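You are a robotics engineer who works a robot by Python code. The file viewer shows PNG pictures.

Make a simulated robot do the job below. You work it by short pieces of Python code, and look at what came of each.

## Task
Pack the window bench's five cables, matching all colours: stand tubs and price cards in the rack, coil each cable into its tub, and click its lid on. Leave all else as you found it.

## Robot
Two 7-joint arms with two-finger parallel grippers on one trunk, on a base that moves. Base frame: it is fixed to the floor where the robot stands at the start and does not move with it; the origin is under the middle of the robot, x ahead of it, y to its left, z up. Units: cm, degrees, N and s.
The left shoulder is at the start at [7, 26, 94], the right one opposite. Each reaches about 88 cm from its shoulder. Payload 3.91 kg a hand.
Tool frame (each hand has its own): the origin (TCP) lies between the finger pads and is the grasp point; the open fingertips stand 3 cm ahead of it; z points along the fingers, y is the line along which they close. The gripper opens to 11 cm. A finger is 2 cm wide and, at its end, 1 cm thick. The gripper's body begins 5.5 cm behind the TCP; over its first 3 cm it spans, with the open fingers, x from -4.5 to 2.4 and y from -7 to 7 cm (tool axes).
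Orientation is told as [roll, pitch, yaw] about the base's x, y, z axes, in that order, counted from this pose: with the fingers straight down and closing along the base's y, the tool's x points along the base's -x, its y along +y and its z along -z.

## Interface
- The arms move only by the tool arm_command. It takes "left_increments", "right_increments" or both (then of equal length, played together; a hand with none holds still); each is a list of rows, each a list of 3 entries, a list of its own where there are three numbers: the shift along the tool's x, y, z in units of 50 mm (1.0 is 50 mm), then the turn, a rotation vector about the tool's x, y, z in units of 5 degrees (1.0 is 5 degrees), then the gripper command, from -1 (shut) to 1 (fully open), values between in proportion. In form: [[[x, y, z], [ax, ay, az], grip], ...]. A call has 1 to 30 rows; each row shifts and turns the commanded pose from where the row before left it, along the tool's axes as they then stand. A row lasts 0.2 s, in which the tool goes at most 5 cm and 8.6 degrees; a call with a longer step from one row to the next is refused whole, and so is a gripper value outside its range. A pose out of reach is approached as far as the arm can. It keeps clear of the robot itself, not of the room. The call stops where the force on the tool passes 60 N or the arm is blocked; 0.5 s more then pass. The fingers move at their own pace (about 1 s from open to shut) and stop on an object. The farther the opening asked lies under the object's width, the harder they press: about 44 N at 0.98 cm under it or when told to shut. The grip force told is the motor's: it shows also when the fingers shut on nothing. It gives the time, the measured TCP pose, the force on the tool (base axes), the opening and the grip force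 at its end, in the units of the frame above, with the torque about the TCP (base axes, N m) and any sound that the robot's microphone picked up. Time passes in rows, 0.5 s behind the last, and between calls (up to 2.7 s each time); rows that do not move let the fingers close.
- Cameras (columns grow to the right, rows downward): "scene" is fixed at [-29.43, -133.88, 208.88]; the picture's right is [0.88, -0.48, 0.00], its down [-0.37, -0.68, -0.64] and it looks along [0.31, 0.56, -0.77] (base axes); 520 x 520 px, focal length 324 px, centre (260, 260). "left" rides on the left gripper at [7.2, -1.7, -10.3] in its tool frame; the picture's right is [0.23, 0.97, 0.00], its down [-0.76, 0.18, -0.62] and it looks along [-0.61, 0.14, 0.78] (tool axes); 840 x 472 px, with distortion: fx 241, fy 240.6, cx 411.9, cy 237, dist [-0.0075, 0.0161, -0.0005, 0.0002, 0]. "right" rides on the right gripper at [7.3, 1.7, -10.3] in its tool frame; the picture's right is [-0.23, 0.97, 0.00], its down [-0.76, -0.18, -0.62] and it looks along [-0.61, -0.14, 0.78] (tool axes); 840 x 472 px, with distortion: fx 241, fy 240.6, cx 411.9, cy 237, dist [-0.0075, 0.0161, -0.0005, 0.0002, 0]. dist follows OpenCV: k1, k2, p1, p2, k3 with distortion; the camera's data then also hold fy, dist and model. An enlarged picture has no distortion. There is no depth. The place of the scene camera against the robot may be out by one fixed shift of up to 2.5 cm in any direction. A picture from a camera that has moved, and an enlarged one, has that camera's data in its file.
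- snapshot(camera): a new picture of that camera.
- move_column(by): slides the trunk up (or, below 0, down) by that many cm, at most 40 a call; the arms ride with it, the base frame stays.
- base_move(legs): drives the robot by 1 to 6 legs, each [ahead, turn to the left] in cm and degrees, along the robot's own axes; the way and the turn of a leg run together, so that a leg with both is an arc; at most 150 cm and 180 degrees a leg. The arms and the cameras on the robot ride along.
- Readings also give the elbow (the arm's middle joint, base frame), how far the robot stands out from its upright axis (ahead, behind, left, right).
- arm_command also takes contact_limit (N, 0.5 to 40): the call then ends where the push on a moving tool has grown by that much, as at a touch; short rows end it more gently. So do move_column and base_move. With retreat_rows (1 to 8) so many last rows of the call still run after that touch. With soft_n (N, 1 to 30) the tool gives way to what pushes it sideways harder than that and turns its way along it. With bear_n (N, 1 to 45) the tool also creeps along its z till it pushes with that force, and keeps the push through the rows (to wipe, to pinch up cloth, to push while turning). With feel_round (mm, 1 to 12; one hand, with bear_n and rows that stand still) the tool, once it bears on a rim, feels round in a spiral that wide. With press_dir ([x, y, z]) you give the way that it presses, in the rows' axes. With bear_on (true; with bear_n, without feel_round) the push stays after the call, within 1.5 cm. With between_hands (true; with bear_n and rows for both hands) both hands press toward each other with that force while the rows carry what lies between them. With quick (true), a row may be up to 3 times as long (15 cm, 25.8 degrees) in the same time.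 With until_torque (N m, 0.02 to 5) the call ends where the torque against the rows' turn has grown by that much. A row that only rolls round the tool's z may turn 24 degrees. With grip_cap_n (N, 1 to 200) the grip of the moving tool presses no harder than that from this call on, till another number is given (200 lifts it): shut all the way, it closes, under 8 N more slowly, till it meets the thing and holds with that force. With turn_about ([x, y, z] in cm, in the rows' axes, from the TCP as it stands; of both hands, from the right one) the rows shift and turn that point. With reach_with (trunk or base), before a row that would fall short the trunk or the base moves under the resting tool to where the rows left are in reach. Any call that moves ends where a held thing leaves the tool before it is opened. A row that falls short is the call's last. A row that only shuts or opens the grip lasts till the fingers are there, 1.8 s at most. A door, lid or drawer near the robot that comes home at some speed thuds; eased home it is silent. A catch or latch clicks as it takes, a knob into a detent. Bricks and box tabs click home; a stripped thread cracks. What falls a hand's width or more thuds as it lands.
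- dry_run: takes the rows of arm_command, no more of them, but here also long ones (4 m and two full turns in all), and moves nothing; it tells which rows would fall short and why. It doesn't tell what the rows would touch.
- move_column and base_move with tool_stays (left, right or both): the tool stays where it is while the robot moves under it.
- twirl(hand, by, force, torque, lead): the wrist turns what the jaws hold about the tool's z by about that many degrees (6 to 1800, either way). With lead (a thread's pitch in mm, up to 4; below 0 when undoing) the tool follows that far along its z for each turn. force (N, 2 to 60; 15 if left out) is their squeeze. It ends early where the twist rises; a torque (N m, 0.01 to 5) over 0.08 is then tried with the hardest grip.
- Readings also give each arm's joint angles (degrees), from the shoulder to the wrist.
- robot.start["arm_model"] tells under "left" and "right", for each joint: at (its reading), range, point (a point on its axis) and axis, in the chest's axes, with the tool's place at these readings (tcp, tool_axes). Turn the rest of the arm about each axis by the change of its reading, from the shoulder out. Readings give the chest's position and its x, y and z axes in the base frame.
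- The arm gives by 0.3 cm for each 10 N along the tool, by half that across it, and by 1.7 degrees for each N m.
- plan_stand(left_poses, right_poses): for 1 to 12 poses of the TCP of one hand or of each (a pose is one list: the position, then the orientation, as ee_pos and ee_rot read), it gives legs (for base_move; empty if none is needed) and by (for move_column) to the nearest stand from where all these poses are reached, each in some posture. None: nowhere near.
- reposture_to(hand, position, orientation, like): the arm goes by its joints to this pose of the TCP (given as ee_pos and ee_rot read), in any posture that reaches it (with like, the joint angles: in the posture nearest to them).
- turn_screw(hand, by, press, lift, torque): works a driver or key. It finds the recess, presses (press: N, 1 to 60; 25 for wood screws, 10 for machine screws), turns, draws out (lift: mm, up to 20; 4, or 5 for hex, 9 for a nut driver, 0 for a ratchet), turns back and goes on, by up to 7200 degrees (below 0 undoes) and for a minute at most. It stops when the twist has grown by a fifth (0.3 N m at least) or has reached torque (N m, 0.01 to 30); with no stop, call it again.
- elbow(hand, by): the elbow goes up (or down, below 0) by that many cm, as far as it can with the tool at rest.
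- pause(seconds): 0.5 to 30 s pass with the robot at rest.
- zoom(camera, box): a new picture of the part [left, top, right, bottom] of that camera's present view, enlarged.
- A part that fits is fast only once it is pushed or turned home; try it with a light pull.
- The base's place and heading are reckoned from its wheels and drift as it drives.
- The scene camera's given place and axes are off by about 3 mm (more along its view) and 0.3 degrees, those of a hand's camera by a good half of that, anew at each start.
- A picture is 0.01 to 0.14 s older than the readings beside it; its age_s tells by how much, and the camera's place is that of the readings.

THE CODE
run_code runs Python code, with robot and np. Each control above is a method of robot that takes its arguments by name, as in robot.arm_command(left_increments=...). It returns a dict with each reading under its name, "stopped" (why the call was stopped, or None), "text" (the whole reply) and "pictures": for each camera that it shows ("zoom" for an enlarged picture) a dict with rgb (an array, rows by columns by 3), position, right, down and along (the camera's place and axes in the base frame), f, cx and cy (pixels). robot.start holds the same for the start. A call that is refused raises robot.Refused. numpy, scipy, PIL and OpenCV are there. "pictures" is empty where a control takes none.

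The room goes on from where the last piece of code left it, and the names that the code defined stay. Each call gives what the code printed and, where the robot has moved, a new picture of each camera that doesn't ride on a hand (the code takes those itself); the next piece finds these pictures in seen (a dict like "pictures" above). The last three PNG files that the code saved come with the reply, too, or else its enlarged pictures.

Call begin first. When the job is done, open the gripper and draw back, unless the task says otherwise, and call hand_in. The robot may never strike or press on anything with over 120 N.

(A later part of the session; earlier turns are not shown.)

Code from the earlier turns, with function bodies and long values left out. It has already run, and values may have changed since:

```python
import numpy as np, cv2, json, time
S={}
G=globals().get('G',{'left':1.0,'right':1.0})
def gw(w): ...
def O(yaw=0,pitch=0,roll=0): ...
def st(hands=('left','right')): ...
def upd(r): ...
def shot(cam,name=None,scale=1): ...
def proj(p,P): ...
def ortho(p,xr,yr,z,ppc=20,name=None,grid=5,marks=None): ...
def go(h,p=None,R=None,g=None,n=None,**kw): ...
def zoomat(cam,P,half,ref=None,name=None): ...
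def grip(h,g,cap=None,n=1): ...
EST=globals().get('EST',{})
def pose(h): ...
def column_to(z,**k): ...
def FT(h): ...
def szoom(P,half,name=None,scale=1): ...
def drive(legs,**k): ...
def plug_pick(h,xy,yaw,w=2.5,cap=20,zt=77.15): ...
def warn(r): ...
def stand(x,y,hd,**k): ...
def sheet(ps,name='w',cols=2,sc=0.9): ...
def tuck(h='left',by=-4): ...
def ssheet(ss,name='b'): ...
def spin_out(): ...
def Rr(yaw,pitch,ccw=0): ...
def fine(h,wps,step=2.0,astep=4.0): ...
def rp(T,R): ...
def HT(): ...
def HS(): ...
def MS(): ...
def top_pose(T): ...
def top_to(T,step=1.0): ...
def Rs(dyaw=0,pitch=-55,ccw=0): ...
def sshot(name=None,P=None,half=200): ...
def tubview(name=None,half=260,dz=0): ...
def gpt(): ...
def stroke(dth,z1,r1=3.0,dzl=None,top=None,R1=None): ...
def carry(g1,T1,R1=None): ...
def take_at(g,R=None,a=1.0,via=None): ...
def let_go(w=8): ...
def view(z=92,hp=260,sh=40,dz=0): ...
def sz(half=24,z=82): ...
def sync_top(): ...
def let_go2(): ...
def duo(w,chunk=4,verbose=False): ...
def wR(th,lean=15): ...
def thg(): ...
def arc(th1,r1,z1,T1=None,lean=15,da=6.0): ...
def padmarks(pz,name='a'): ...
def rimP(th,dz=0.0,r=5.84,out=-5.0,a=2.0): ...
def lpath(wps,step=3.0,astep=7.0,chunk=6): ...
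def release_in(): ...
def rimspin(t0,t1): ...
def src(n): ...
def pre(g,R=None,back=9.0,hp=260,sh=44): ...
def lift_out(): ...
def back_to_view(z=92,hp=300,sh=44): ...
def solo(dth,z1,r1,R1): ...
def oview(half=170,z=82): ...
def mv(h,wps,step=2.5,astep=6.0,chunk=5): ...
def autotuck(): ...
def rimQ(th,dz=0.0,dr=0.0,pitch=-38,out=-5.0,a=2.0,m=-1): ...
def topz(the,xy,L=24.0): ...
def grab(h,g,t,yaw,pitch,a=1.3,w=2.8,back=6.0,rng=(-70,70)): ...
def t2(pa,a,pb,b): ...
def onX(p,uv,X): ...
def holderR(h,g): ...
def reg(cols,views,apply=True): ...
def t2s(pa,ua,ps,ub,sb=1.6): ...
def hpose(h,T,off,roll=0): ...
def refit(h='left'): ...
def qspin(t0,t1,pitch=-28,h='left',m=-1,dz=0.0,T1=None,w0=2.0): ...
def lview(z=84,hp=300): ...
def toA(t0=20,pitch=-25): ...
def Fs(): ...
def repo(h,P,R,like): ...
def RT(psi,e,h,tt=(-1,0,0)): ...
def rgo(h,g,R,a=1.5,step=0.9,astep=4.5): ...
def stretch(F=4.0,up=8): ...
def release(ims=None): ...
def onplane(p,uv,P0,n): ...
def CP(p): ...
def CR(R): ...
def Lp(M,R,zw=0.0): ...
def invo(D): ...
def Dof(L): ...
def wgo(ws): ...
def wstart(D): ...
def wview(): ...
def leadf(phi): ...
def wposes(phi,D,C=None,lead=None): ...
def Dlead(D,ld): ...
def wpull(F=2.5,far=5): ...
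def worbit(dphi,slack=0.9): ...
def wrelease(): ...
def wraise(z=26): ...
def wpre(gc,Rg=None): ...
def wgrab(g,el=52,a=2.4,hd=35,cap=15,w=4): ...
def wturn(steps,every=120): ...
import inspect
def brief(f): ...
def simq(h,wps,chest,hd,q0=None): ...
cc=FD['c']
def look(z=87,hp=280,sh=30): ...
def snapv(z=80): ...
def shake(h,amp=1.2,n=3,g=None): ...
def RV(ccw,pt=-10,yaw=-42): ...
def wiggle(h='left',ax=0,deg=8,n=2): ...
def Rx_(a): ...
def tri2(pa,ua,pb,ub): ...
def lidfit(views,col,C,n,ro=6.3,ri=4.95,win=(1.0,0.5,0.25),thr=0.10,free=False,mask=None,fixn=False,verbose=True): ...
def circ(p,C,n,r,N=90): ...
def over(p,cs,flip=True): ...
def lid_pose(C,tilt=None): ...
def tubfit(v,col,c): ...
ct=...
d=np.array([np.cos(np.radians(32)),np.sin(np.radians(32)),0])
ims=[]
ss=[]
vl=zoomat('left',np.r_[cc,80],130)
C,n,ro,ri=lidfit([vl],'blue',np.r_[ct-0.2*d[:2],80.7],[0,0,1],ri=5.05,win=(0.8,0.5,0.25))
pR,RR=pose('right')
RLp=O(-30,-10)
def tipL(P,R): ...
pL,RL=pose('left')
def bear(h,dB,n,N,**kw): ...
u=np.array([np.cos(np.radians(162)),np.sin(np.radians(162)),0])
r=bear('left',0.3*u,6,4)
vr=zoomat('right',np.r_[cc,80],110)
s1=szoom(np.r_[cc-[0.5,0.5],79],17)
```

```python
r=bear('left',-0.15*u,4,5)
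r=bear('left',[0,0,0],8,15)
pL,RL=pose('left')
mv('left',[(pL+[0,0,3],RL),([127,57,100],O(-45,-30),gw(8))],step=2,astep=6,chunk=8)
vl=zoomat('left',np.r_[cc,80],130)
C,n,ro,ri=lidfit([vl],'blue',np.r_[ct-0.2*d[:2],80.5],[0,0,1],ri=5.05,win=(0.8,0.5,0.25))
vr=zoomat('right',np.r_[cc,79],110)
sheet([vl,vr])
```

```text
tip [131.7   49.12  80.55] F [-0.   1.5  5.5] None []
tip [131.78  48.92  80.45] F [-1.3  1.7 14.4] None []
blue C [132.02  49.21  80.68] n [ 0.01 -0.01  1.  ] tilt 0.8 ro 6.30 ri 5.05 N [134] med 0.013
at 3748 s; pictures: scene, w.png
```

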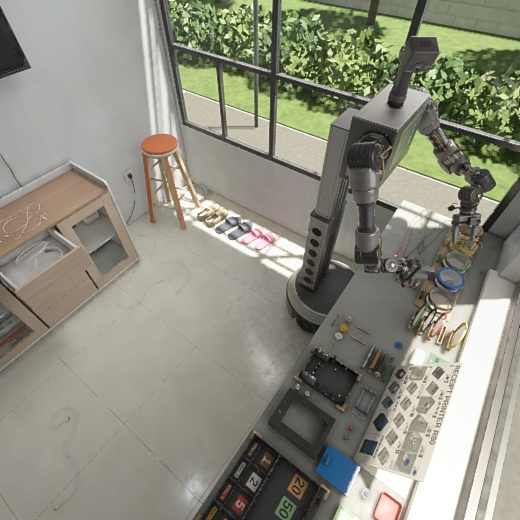

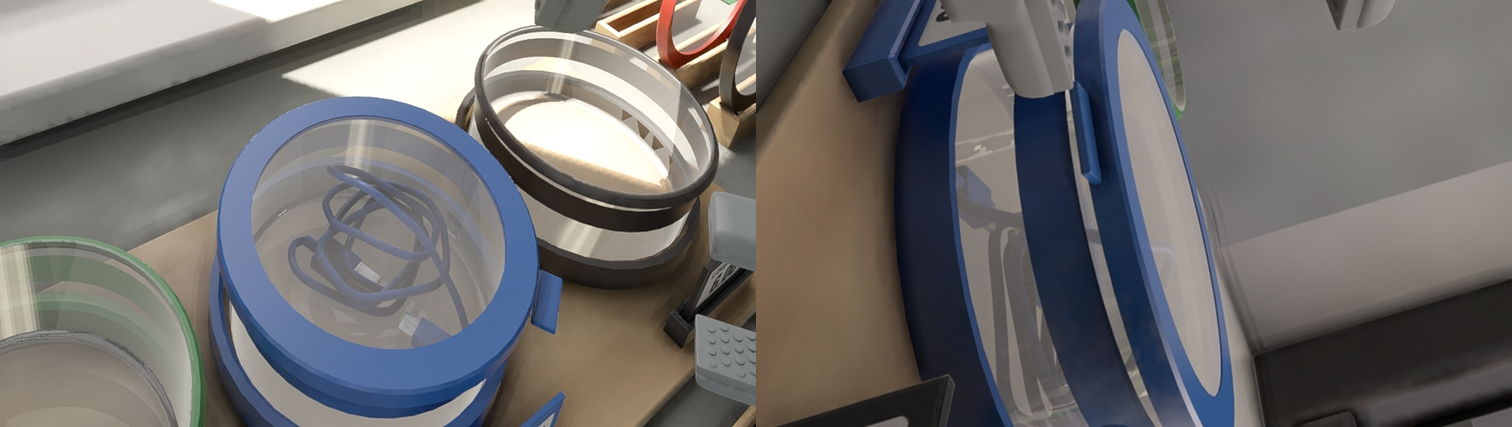

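```python
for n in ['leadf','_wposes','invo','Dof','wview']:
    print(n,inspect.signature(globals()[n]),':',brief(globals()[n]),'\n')
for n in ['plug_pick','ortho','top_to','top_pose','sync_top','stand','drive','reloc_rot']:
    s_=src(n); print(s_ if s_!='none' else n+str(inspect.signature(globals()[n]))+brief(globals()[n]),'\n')
```

```text
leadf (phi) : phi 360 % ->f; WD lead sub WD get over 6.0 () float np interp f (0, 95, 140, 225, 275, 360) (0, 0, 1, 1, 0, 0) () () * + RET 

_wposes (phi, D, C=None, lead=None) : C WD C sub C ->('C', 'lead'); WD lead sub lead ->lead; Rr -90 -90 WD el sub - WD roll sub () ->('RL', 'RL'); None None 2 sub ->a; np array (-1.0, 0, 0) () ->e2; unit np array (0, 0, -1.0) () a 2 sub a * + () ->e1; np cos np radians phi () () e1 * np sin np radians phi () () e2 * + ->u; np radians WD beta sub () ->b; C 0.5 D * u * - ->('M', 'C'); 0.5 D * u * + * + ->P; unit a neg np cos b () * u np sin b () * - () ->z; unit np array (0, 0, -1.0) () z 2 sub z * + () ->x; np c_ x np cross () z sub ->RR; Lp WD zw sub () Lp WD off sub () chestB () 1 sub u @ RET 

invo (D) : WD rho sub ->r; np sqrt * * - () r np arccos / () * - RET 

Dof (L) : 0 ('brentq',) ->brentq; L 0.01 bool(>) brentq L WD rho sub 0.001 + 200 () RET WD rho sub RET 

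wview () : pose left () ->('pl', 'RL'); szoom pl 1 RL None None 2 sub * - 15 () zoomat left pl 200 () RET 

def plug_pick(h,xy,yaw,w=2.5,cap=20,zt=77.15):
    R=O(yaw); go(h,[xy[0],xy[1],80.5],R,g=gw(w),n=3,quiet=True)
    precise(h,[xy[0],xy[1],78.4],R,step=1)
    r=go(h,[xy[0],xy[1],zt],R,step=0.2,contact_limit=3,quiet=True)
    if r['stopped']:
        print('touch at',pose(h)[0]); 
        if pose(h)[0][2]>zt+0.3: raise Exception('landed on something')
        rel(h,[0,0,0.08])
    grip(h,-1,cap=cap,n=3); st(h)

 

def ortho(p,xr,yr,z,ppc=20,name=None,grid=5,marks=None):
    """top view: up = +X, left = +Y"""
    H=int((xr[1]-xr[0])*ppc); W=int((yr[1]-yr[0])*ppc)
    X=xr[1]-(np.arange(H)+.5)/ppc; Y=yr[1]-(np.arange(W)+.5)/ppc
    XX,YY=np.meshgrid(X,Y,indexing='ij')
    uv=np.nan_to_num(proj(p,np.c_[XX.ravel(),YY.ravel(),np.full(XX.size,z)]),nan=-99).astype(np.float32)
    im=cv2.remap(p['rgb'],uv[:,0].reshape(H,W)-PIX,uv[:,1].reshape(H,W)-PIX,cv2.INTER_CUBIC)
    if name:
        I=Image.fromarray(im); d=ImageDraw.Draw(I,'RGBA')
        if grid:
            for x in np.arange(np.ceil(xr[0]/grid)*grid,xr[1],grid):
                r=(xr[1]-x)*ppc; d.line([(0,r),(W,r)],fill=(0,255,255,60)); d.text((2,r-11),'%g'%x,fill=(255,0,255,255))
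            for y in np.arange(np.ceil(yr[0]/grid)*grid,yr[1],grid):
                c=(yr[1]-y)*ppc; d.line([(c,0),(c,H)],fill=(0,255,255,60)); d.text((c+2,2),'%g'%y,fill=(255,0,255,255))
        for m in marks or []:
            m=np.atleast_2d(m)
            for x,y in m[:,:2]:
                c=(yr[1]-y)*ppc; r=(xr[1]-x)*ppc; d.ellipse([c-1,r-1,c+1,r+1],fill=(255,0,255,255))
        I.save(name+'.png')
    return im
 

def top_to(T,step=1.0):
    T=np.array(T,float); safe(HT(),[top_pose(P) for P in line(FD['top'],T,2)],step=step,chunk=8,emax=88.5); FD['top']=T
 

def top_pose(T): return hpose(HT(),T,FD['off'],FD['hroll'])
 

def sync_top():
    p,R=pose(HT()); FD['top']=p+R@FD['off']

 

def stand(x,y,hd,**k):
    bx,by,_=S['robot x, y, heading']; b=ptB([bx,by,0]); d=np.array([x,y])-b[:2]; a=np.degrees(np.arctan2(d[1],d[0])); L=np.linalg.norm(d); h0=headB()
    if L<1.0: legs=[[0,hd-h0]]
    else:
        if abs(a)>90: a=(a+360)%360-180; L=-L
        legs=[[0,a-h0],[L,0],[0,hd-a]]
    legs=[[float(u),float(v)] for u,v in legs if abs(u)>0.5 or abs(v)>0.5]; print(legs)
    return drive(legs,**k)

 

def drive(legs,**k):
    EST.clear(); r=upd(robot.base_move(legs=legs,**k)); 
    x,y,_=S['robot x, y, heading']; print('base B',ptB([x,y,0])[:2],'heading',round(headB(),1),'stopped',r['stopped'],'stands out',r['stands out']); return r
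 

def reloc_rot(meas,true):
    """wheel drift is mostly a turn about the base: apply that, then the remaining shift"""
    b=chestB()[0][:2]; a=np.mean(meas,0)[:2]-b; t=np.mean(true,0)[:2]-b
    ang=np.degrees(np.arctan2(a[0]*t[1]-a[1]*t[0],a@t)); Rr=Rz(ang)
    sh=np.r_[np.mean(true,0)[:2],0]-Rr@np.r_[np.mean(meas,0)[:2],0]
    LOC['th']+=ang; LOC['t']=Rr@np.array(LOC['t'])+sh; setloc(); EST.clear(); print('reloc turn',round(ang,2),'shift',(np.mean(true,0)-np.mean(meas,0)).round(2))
at 3748 s; pictures: none, as the robot has not moved
```

```python
pR,RR=pose('right')
mv('right',[(pR-3*d+[0,0,8],RR),([120,30,104],Rr(35,-60,45)),([122,28,110],O(40,-52),gw(8))],step=2.5,astep=7,chunk=8)
mv('left',[([124,56,104],O(-25,-45))],step=2.5,astep=7,chunk=8)
st()
stand(50,46.5,0)
column_to(132)
mv('left',[([108,62,94],O(-10,-15),gw(8))],step=2.5,astep=7,chunk=8)
p=shot('left','a'); st()
im=ortho(p,(96,126),(46,100),74.2,ppc=24,name='b')
```

```text
left B [123.81  55.98 104.  ] rpy [ -0.3 -45.2 -24.8] F [-0.5 -0.9  0.9] T [-0.02 -0.01  0.  ] w 8.02 gf 0.0 q [ 13  15 -31 119 -41 -73  57] elb [ 93.  83. 106.]
right B [122.02  27.99 110.  ] rpy [  0. -52.  40.] F [-0.2  0.3  0.1] T [0.01 0.   0.  ] w 8.03 gf 0.1 q [  72   59 -110  130   -5  -37   79] elb [102.  -9. 134.]
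t 3756.7 chest [ 75.3   48.13 141.95] stopped None {}
[[0.0, 4.744323068922768], [-24.923973860995588, 0.0], [0.0, -4.373808479530425]]
base B [49.94 46.18] heading -0.1 stopped None stands out [53.1, 28.4, 41.7, 64.4]
left B [107.96  62.09  93.94] rpy [  0. -15. -10.] F [ 0.3  0.5 -0.4] T [ 0.02 -0.    0.01] w 8.02 gf 0.0 q [  81   23 -101   90  -67  -21  145] elb [ 92.  84. 126.]
right B [97.4  26.45 99.9 ] rpy [  0.  -51.9  40.8] F [-0.   0.1 -0.5] T [-0.04  0.03 -0.01] w 8.03 gf 0.1 q [  71   59 -109  130   -5  -37   79] elb [ 77. -10. 124.]
t 3765.7 chest [ 50.4   46.28 132.16] stopped None {}
at 3766 s; pictures: scene, a.png, b.png
```

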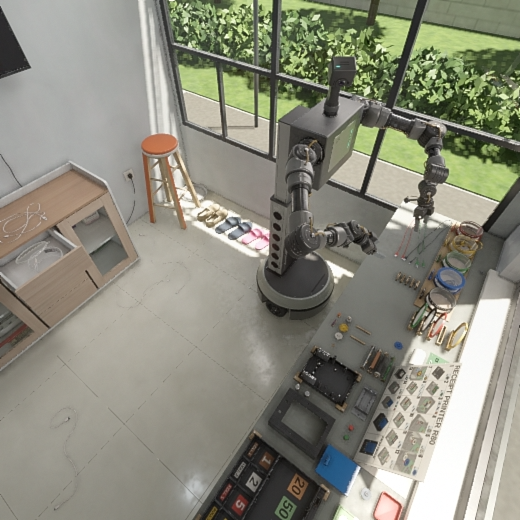

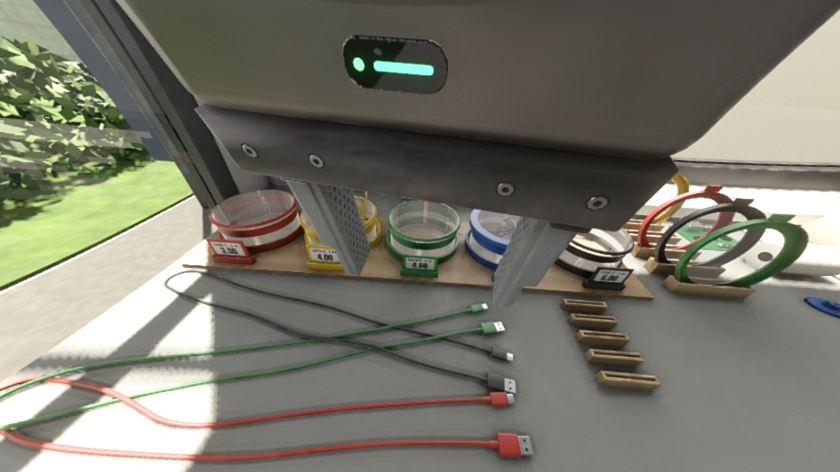

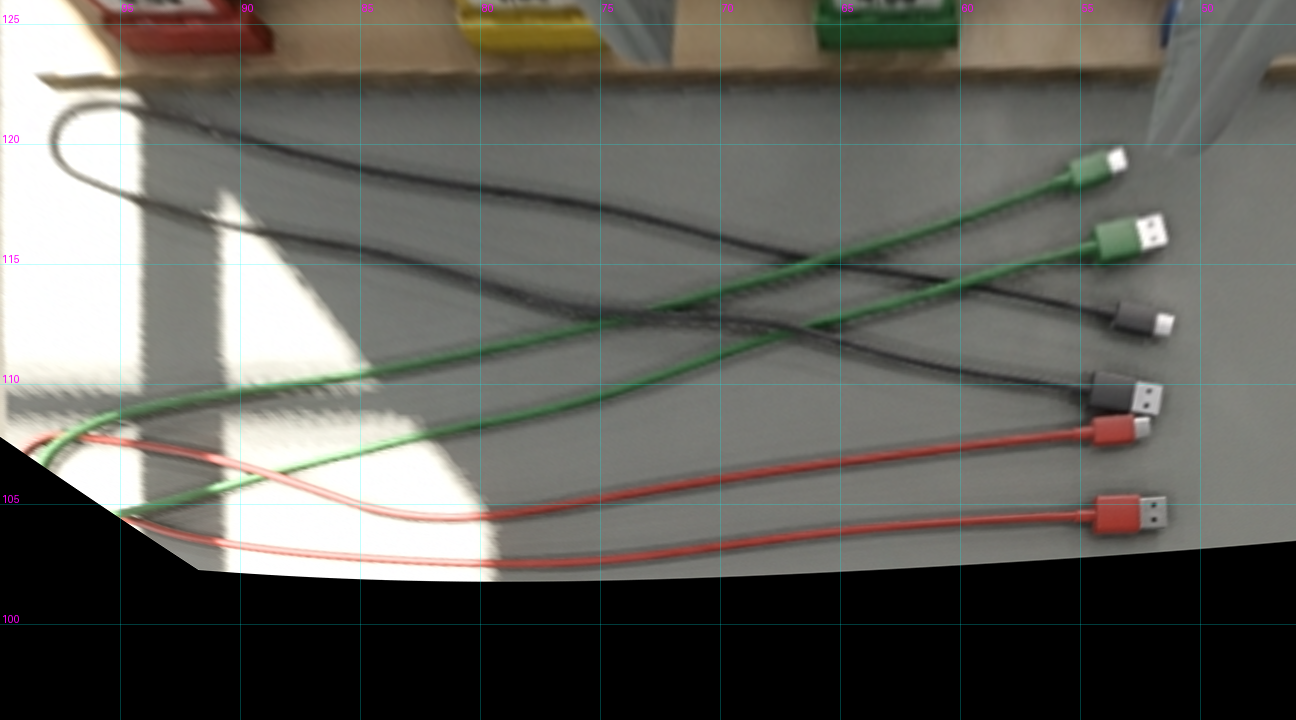

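```python
def plook(xy,yaw=-93,z=85,half=6,w=6,zp=74.45):
    mv('left',[([xy[0],xy[1],z],O(yaw),gw(w))],step=2.5,astep=7,chunk=8)
    p=zoomat('left',[xy[0],xy[1]+1,74.3],200)
    ortho(p,(xy[0]-half,xy[0]+half),(xy[1]-half,xy[1]+half+4),zp,ppc=55,name='b',grid=1)
    return p
p=plook([109,54]); st('left')
```

```text
left B [108.99  53.97  84.96] rpy [  0.1  -0.1 -93. ] F [-0.3  0.3  0.1] T [0.04 0.04 0.  ] w 6.05 gf 0.1 q [  80   -2 -124   55  -56   10   60] elb [ 94.  69. 124.]
t 3769.4 chest [ 50.25  46.22 131.47] stopped None {}
at 3769 s; pictures: scene, b.png
```

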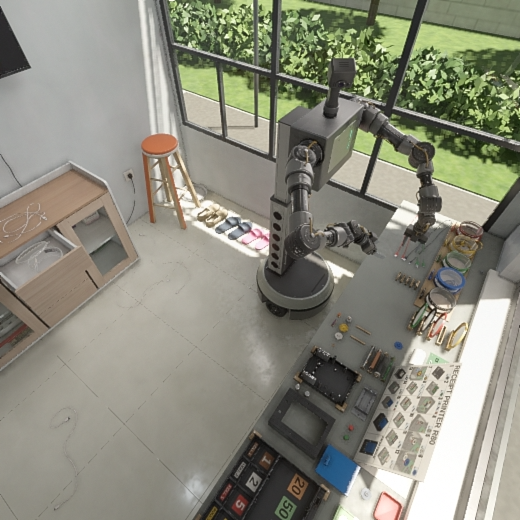

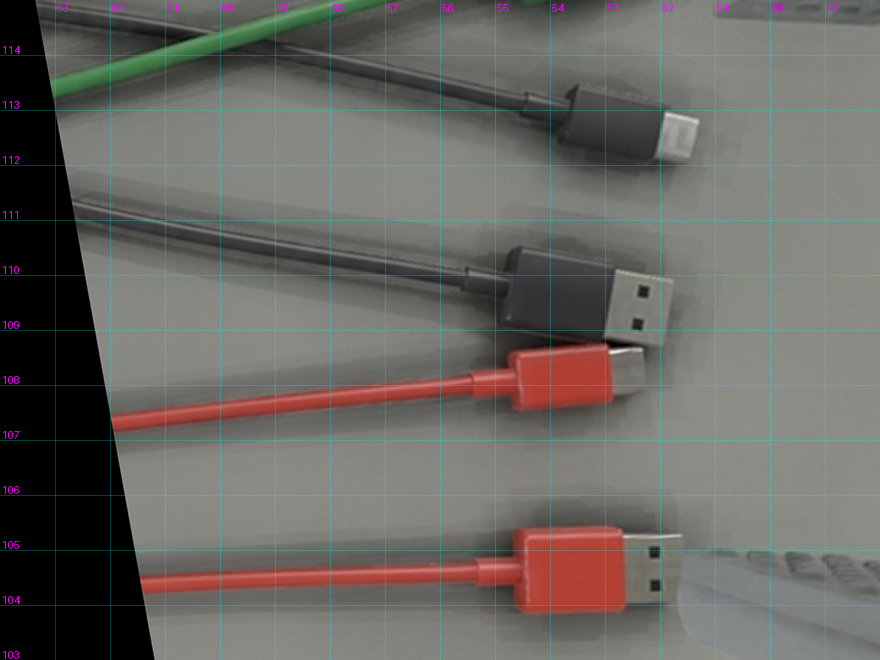

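```python
plug_pick('left',[107.88,56.4],-86,w=1.0,cap=15)
p0,R_=pose('left')
go('left',p0+[0,0,0.3],R_,quiet=True); go('left',p0+[-1.75,0,0.3],R_,step=0.5,quiet=True); go('left',p0+[-1.75,0,0.05],R_,quiet=True)
grip('left',gw(1.0),n=2); go('left',p0+[-1.75,0,4],R_,step=1,quiet=True)
p=plook([109,54])
```

```text
left B [107.94  56.39  77.14] rpy [  0.1   0.1 -86. ] F [ 0.1 -0.2 -0.7] T [ 0.02 -0.    0.02] w 0.26 gf 21.1 q [  71   -3 -126   44  -52    9   60] elb [ 92.  68. 117.]
t 3775.4 chest [ 50.26  46.23 131.47] stopped None {}
at 3781 s; pictures: scene, b.png
```

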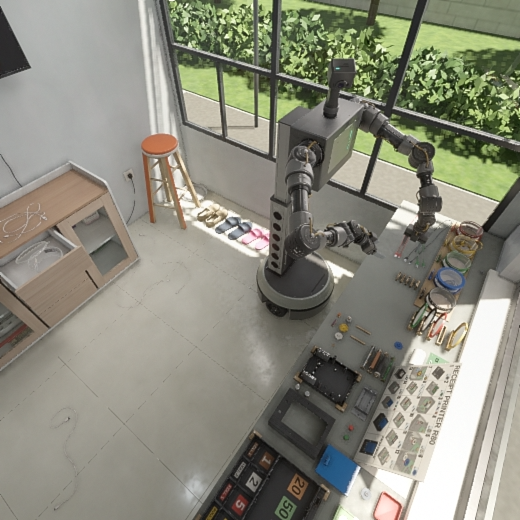

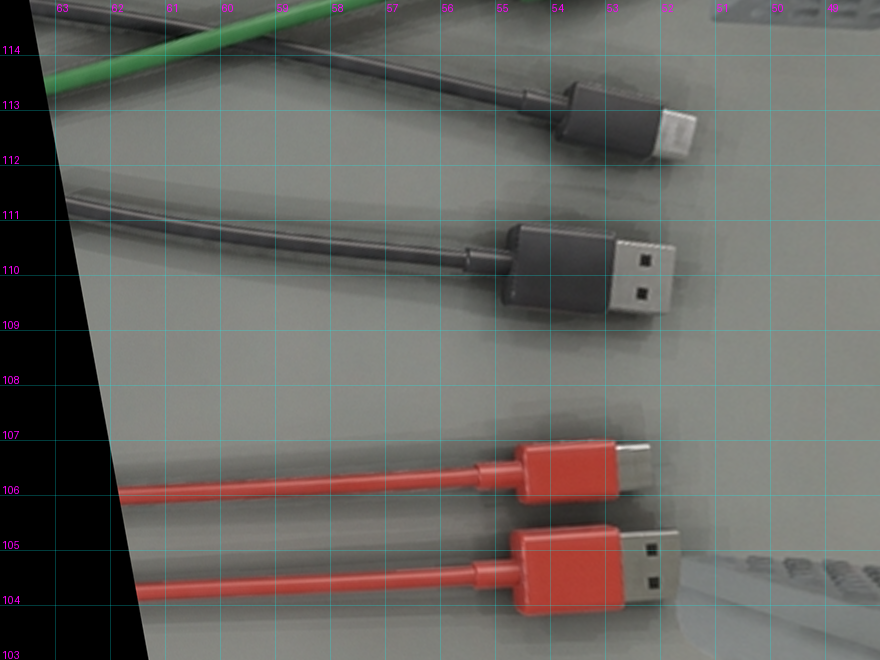

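```python
plug_pick('left',[110.03,53.85],-95,w=2.15,cap=25)
if 1.3<S['left_gripper_width']<1.7:
    mv('left',[([110,53.5,81],O(-95)),([110.5,55,90],O(-70,-20))],step=1.5,astep=5,chunk=8)
    a=zoomat('left',pose('left')[0],120,name='a')
    column_to(142.5)
    mv('left',[([112,62,106],O(-35,-50)),([114,72,118],O(-10,-70))],step=2,astep=5,chunk=6)
    st('left'); s=szoom([112,75,85],70,'b',1.6)
```

```text
left B [110.07  53.91  77.13] rpy [ -0.1  -0.2 -95. ] F [0.8 0.5 0.3] T [0.04 0.   0.  ] w 1.37 gf 24.6 q [  66  -14 -136   20  -51   26   48] elb [ 90.  61. 115.]
t 3786.7 chest [ 50.39  46.23 131.65] stopped None {}
Traceback (most recent call last):
  File "code472", line 6, in <module>
    mv('left',[([112,62,106],O(-35,-50)),([114,72,118],O(-10,-70))],step=2,astep=5,chunk=6)
    ~~^^^^^^^^^^^^^^^^^^^^^^^^^^^^^^^^^^^^^^^^^^^^^^^^^^^^^^^^^^^^^^^^^^^^^^^^^^^^^^^^^^^^^
Unsafe: left elbow [ 87.47  90.85 128.45]
at 3794 s; pictures: scene, a.png
```

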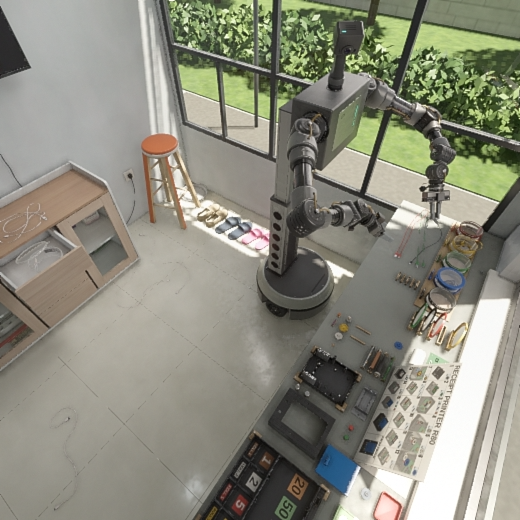

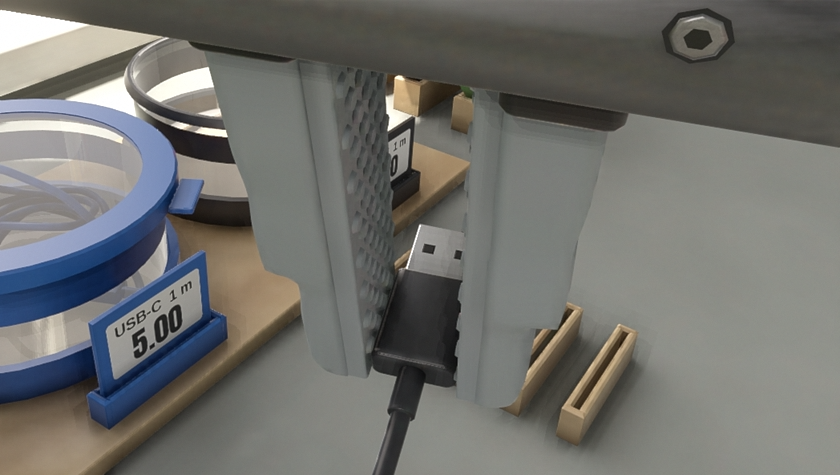

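```python
st('left')
tuck('left',-12)
tuck('left',-6)
s=szoom([112,75,85],70,'b',1.6)
```

```text
left B [111.33  59.17 104.01] rpy [  2.4 -38.2 -50.4] F [ 0.8 -0.2 -0.8] T [ 0.02 -0.02 -0.03] w 1.37 gf 24.7 q [ 64  34 -84  91 -40 -21  79] elb [ 87.  91. 128.]
t 3794.4 chest [ 50.33  46.27 142.7 ] stopped None {}
  tuck left [ 87.5  90.9 128.4] -> [ 82.3  85.3 116.8] [ 40  22 -35  87 -66 -38  58]
  tuck left [ 82.3  85.3 116.8] -> [ 80.2  76.2 112.4] [ 32   6  -4  83 -82 -56  42]
at 3797 s; pictures: scene, b.png
```

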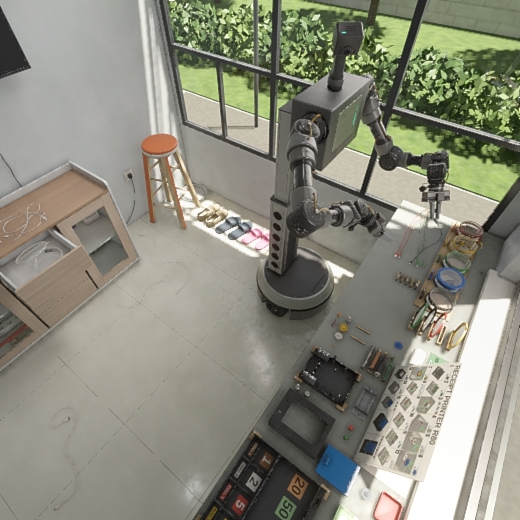

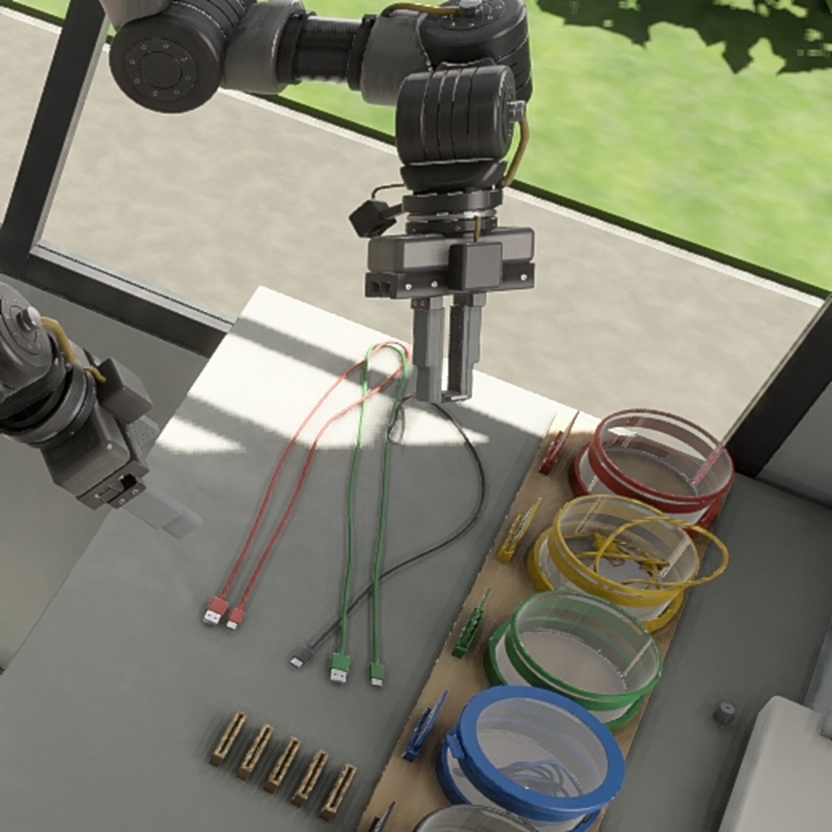

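```python
mv('left',[([113,68,113],O(-15,-62)),([115,78,122],O(5,-78)),([116,85,130],O(12,-88))],step=1.5,astep=5,chunk=5)
s0=szoom([112,75,80],50)
mv('left',[([116,87,140],O(12,-92))],step=1.5,astep=5,chunk=5)
s1=szoom([112,75,80],50)
mv('left',[([116,87,150],O(12,-95))],step=1.5,astep=5,chunk=5)
s2=szoom([112,75,80],50); ssheet([s0,s1,s2]); st('left')
```

```text
left B [115.97  86.98 150.05] rpy [ 179.2  -85.1 -167.1] F [ 0.4 -0.1 -1. ] T [ 0.    0.   -0.02] w 1.37 gf 24.1 q [ 47  18   8 116 -18 -69  24] elb [ 85.  85. 120.]
t 3812.1 chest [ 50.46  46.17 142.51] stopped None {}
at 3812 s; pictures: scene, b.png
```

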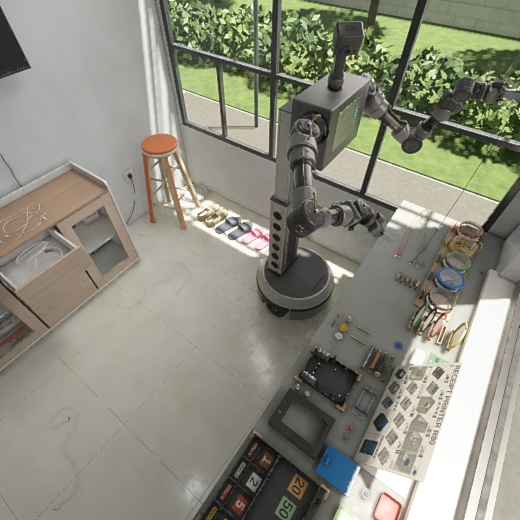

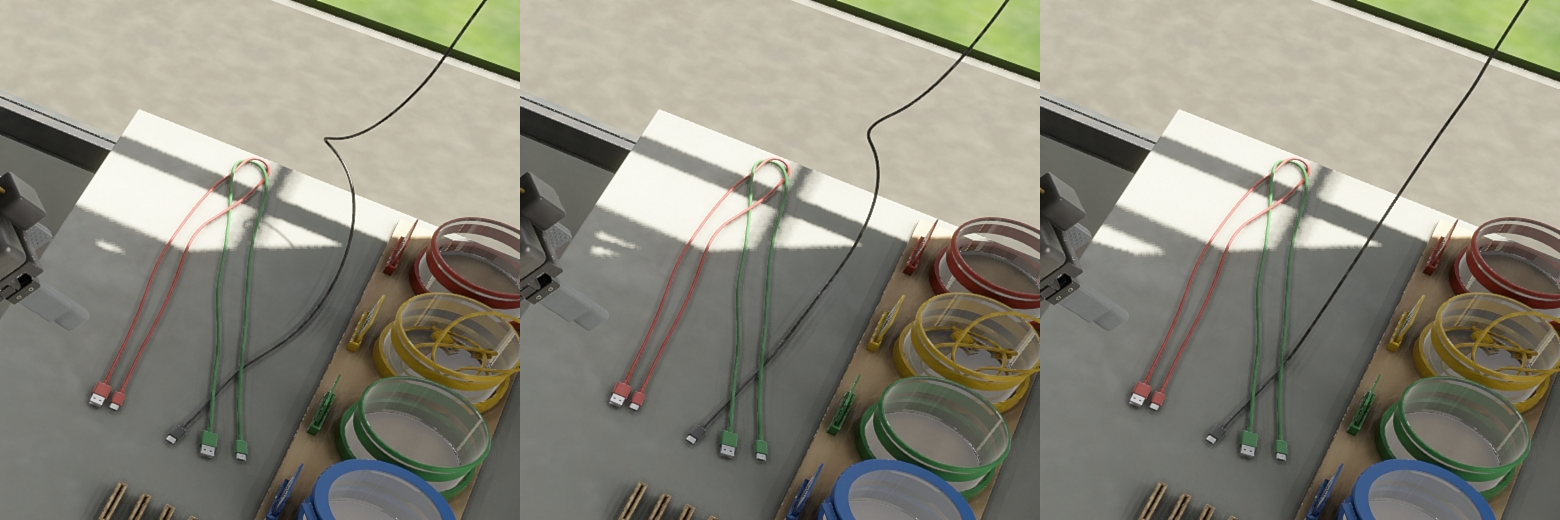

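```python
ss=[]
for z in (154,158,163):
    mv('left',[([116,87,z],O(12,-97))],step=0.8,astep=5,chunk=6); ss.append(szoom([113,66,78],36))
ssheet(ss); st('left')
```

```text
left B [116.01  87.05 162.98] rpy [ 179.8  -82.9 -167.7] F [ 0.7  0.2 -0.9] T [0.   0.02 0.  ] w 1.37 gf 24.3 q [ 66  15  12 108 -30 -77  25] elb [ 91.  83. 131.]
t 3819.8 chest [ 50.28  46.33 142.58] stopped None {}
at 3820 s; pictures: scene, b.png
```

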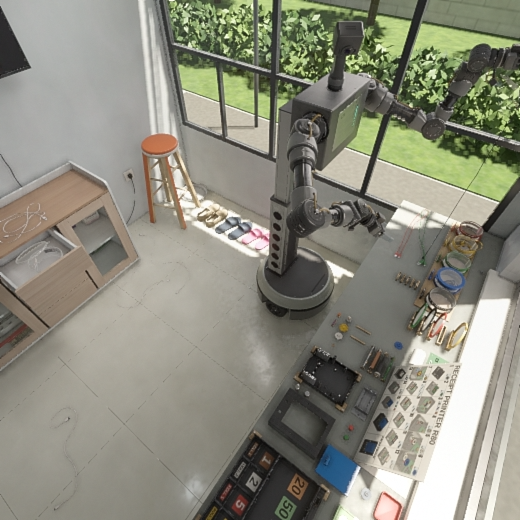

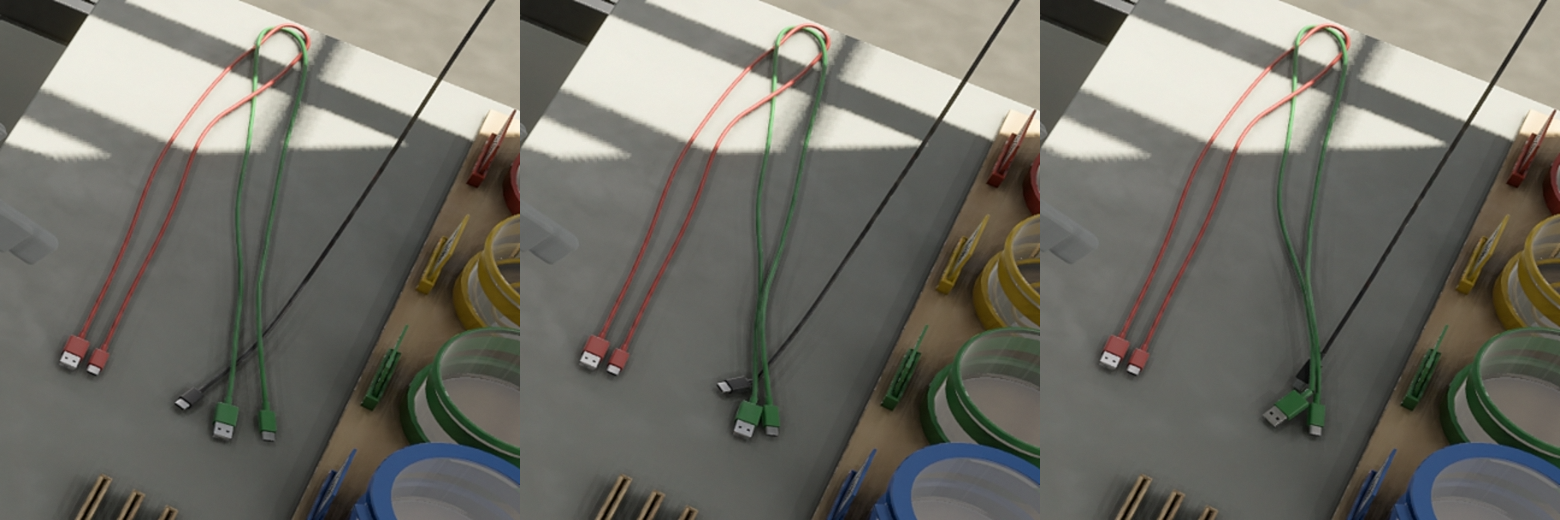

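```python
ss=[]
for P in ([117,78,165.5],[117,71,168],[116,66,172]):
    mv('left',[(P,O(5,-100))],step=0.8,astep=5,chunk=6); ss.append(szoom([114,62,78],30))
ssheet(ss); st('left')
```

```text
left B [115.96  65.96 171.97] rpy [ 179.9  -80.  -175. ] F [ 0.1 -0.2  0.5] T [-0.01  0.02 -0.01] w 1.37 gf 23.8 q [ 85  14 -28 102  -9 -84  38] elb [ 94.  80. 142.]
t 3833.1 chest [ 50.29  46.27 142.58] stopped None {}
at 3833 s; pictures: scene, b.png
```

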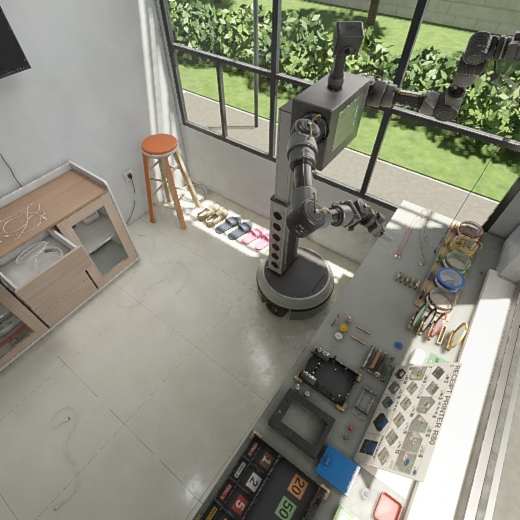

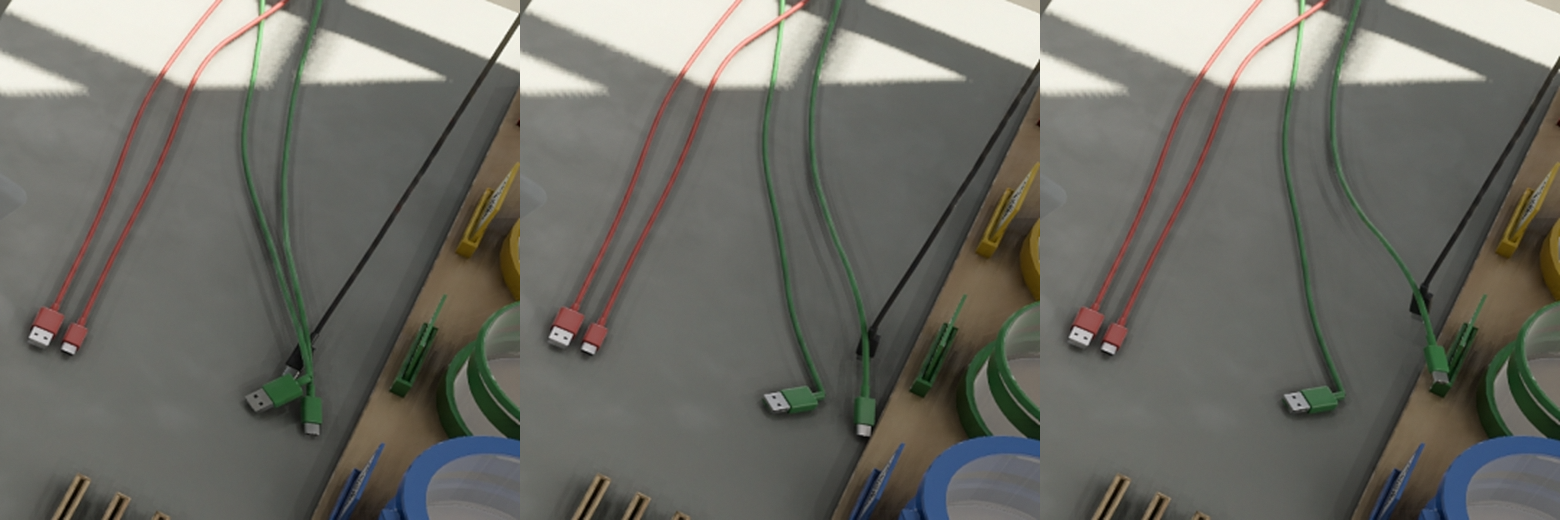

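```python
ss=[]
for P in ([117,68,166],[121,78,164],[122,84,166]):
    mv('left',[(P,O(5,-100))],step=0.8,astep=5,chunk=6); ss.append(szoom([116,62,76],26))
ssheet(ss); st('left')
```

```text
left B [121.99  84.03 165.88] rpy [ 179.9  -80.1 -174.7] F [0.  0.2 0. ] T [-0.02  0.01 -0.04] w 1.37 gf 23.8 q [ 72  14   6  94 -25 -65  22] elb [ 93.  82. 134.]
t 3846.4 chest [ 50.27  46.32 142.53] stopped None {}
at 3847 s; pictures: scene, b.png
```

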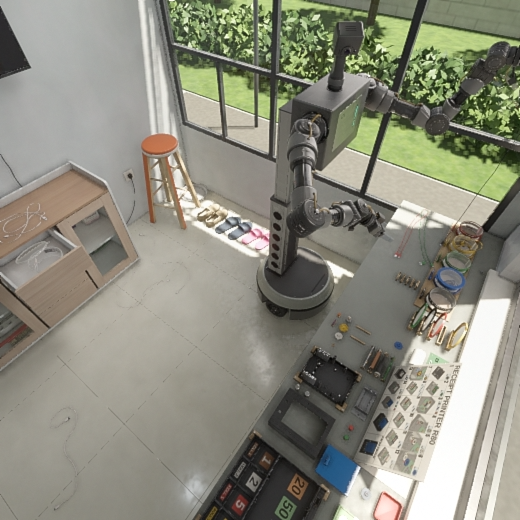

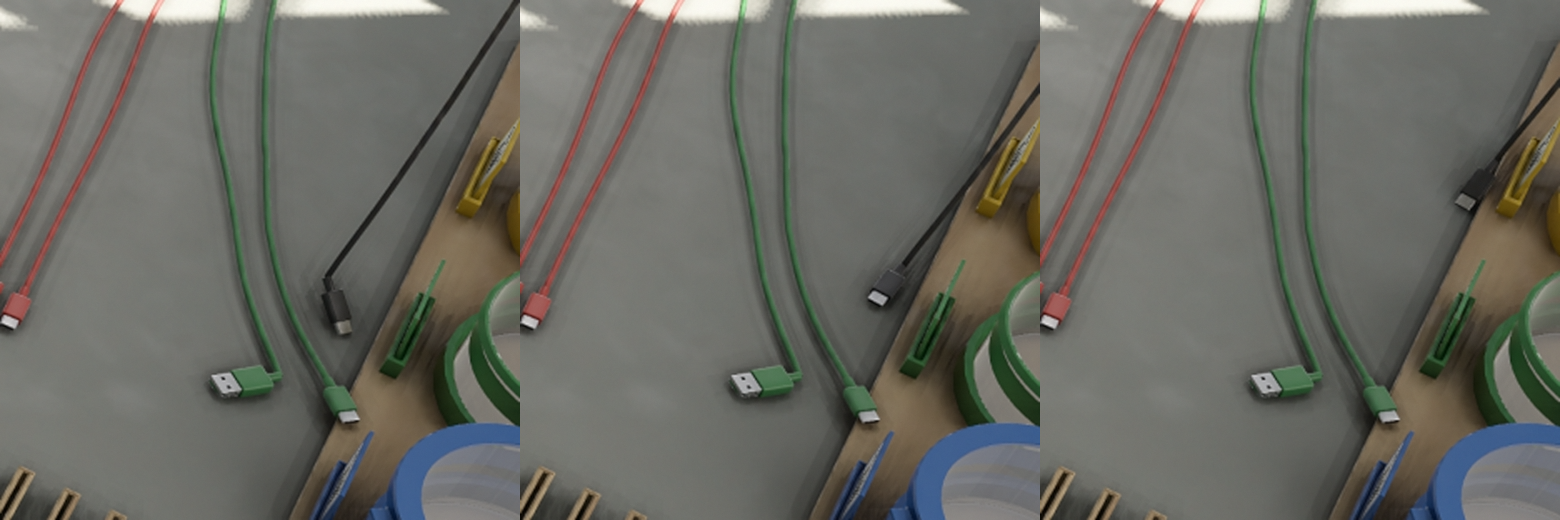

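```python
mv('left',[([118,78,168],O(5,-100)),([114,70,176],O(0,-105)),([108,52,177],O(-25,-112))],step=1.0,astep=4,chunk=6)
mv('right',[(CP([48,-22,-26]),CR(O(42,-60)),gw(5))],step=2.5,astep=7,chunk=8)
st()
drive([[0,-15.0]])
mv('left',[Lp([54,0,33],Rr(-50,-115,0),2.2),Lp([52,0,28],Rr(-70,-115,0),2.2)],step=1.5,astep=4,chunk=6)
ss=[szoom(pose('left')[0],18)]
mv('left',[Lp([52,0,28],Rr(-70,-115,k),2.2) for k in (-50,-100,-150,-200)],step=1.5,astep=6,chunk=8)
ss.append(szoom(pose('left')[0],18)); ssheet(ss); st()
a=zoomat('left',pose('left')[0],200,name='a')
```

```text
left B [108.    51.99 177.02] rpy [179.8 -68.  155.2] F [ 0.6  0.1 -0.3] T [-0.02  0.01 -0.03] w 1.37 gf 23.9 q [ 81 -18   2 106 -32 -74  30] elb [ 93.  61. 140.]
right B [ 98.41  24.42 116.19] rpy [ -0.2 -59.9  42.2] F [ 0.4 -0.2 -0.4] T [-0.01 -0.02  0.  ] w 5.04 gf 0.1 q [  74   67 -105  133   -3  -30   76] elb [ 74. -13. 136.]
t 3863.5 chest [ 50.37  46.29 142.27] stopped None {}
base B [50.59 45.68] heading -14.6 stopped None stands out [61.2, 28.4, 33.0, 66.7]
left B [100.56  35.31 170.23] rpy [-143.8   58.4  -43.8] F [ 0.2  0.6 -0.4] T [-0.02  0.07  0.03] w 1.37 gf 24.1 q [  76   11  -16  111  -48  -17 -111] elb [101.  67. 137.]
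right B [ 91.29  12.98 116.13] rpy [ -0.2 -59.9  27.4] F [ 0.2 -0.3  0.1] T [ 0.02 -0.    0.01] w 5.04 gf 0.0 q [  71   66 -105  132   -1  -29   74] elb [ 58. -17. 137.]
t 3881.2 chest [ 50.39  46.25 143.16] stopped None {}
at 3882 s; pictures: scene, b.png, a.png
```

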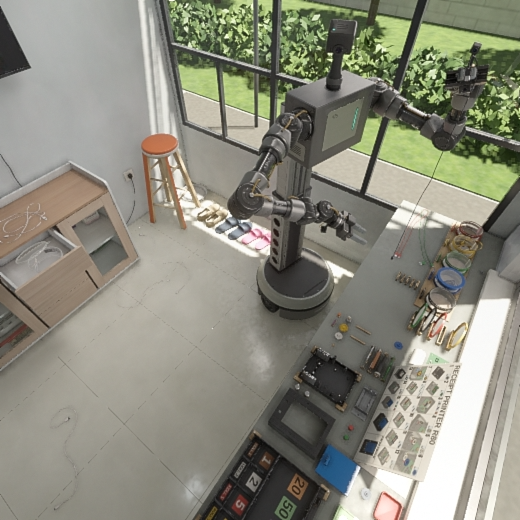

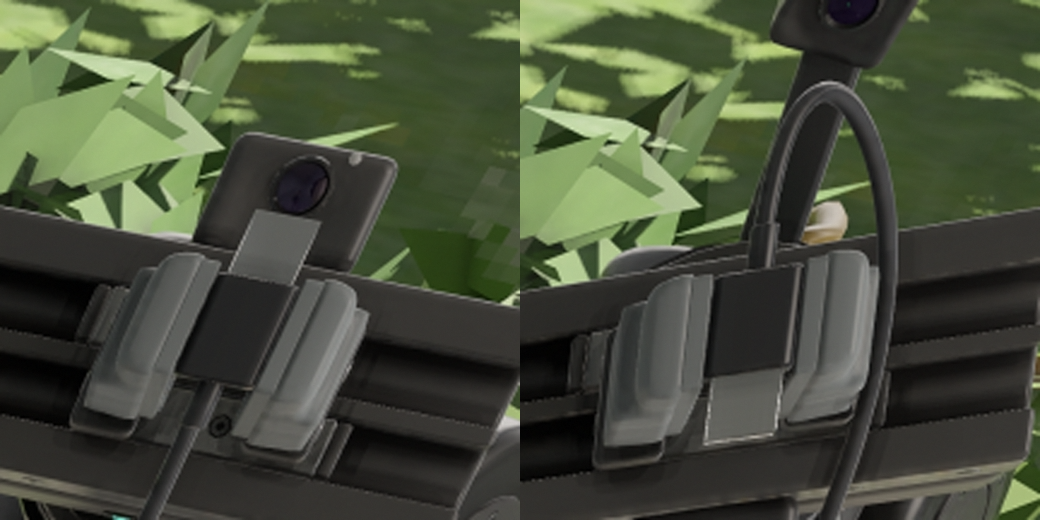

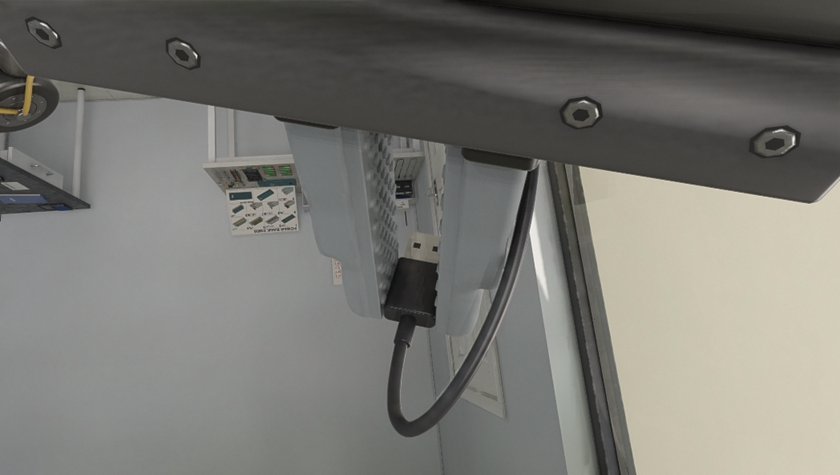

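```python
def wlook(gc,hp=200,hds=(-5,45),dist=9):
    gc=np.array(gc,float); vs=[]
    for hd in hds:
        u=np.array([np.cos(np.radians(hd)),np.sin(np.radians(hd)),0])
        mv('right',[Lp(gc-dist*u-[0,0,1],O(hd,-140),2.2)+(gw(5),)],step=2.5,astep=6,chunk=8)
        upd(robot.pause(seconds=1.5))
        vs.append(zoomat('right',CP(gc+[0,0,3]),hp))
    sheet(vs,sc=1.0); return vs
tuck('right',-15)
mv('right',[Lp([46,-12,-12],O(35,-100),2.2)],step=2.5,astep=6,chunk=8)
tuck('right',-8)
va,vb=wlook([54.5,1,-5],hds=(45,0)); st()
for v in (va,vb): print([np.round(np.array([839,474])-proj(v,CP([54.5,1,z]))[0]) for z in (2,-5,-9)])
```

```text
tuck right [ 58.4 -17.  136.7] -> [ 53.4 -13.  123. ] [ 22  56 -32 132 -39 -29  75]
Traceback (most recent call last):
  File "code479", line 10, in <module>
    mv('right',[Lp([46,-12,-12],O(35,-100),2.2)],step=2.5,astep=6,chunk=8)
    ~~^^^^^^^^^^^^^^^^^^^^^^^^^^^^^^^^^^^^^^^^^^^^^^^^^^^^^^^^^^^^^^^^^^^^
Short: right: right hand would fall short: row 6, 7 (row 6: joint 4 at its end (1 is at the shoulder); short by 1.2 cm and 2.0 degrees; the last pose is in reach with the trunk moved by -35.0 cm; with reach_with the robot looks for a place from which the rows are in reach)
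at 3885 s; pictures: scene
```

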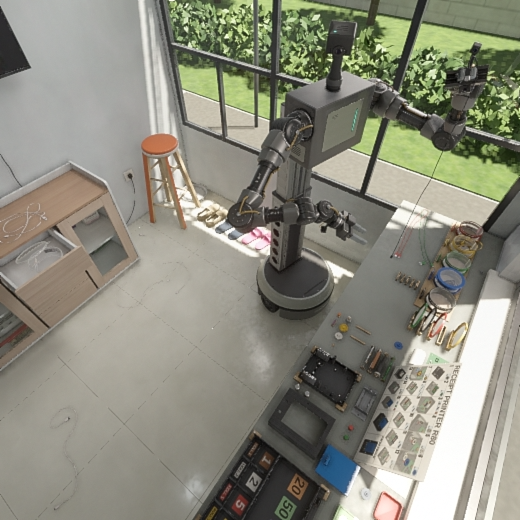

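```python
mv('right',[Lp([50,-12,-24],O(50,-95),2.2),Lp([48,-8,-14],O(52,-120),2.2)],step=2.5,astep=6,chunk=8)
tuck('right',-8)
va,vb=wlook([54.5,1,-5],hds=(50,5)); st()
for v in (va,vb): print([np.round(np.array([839,474])-proj(v,CP([54.5,1,z]))[0]) for z in (2,-5,-9)])
```

```text
tuck right [ 53.7   3.4 108.5] -> [ 52.9  11.1 105.7] [  2  12 -11 123 -27  10  30]
left B [100.56  35.31 170.23] rpy [-143.8   58.4  -43.8] F [ 0.1 -0.  -0.7] T [ 0.01 -0.03  0.02] w 1.37 gf 24.1 q [  76   11  -16  111  -48  -17 -111] elb [101.  67. 137.]
right B [ 93.12  35.43 135.25] rpy [-179.9  -40.   170.4] F [-0.1 -0.5  0.2] T [-0.   -0.03 -0.02] w 5.04 gf 0.1 q [  6  -7 -52 116  31  22 -27] elb [ 57.  25. 106.]
t 3897.6 chest [ 50.36  46.31 142.85] stopped None {}
[array([401., 214.]), array([439., 324.]), array([480., 445.])]
[array([402., 218.]), array([438., 328.]), array([478., 449.])]
at 3898 s; pictures: scene, w.png
```

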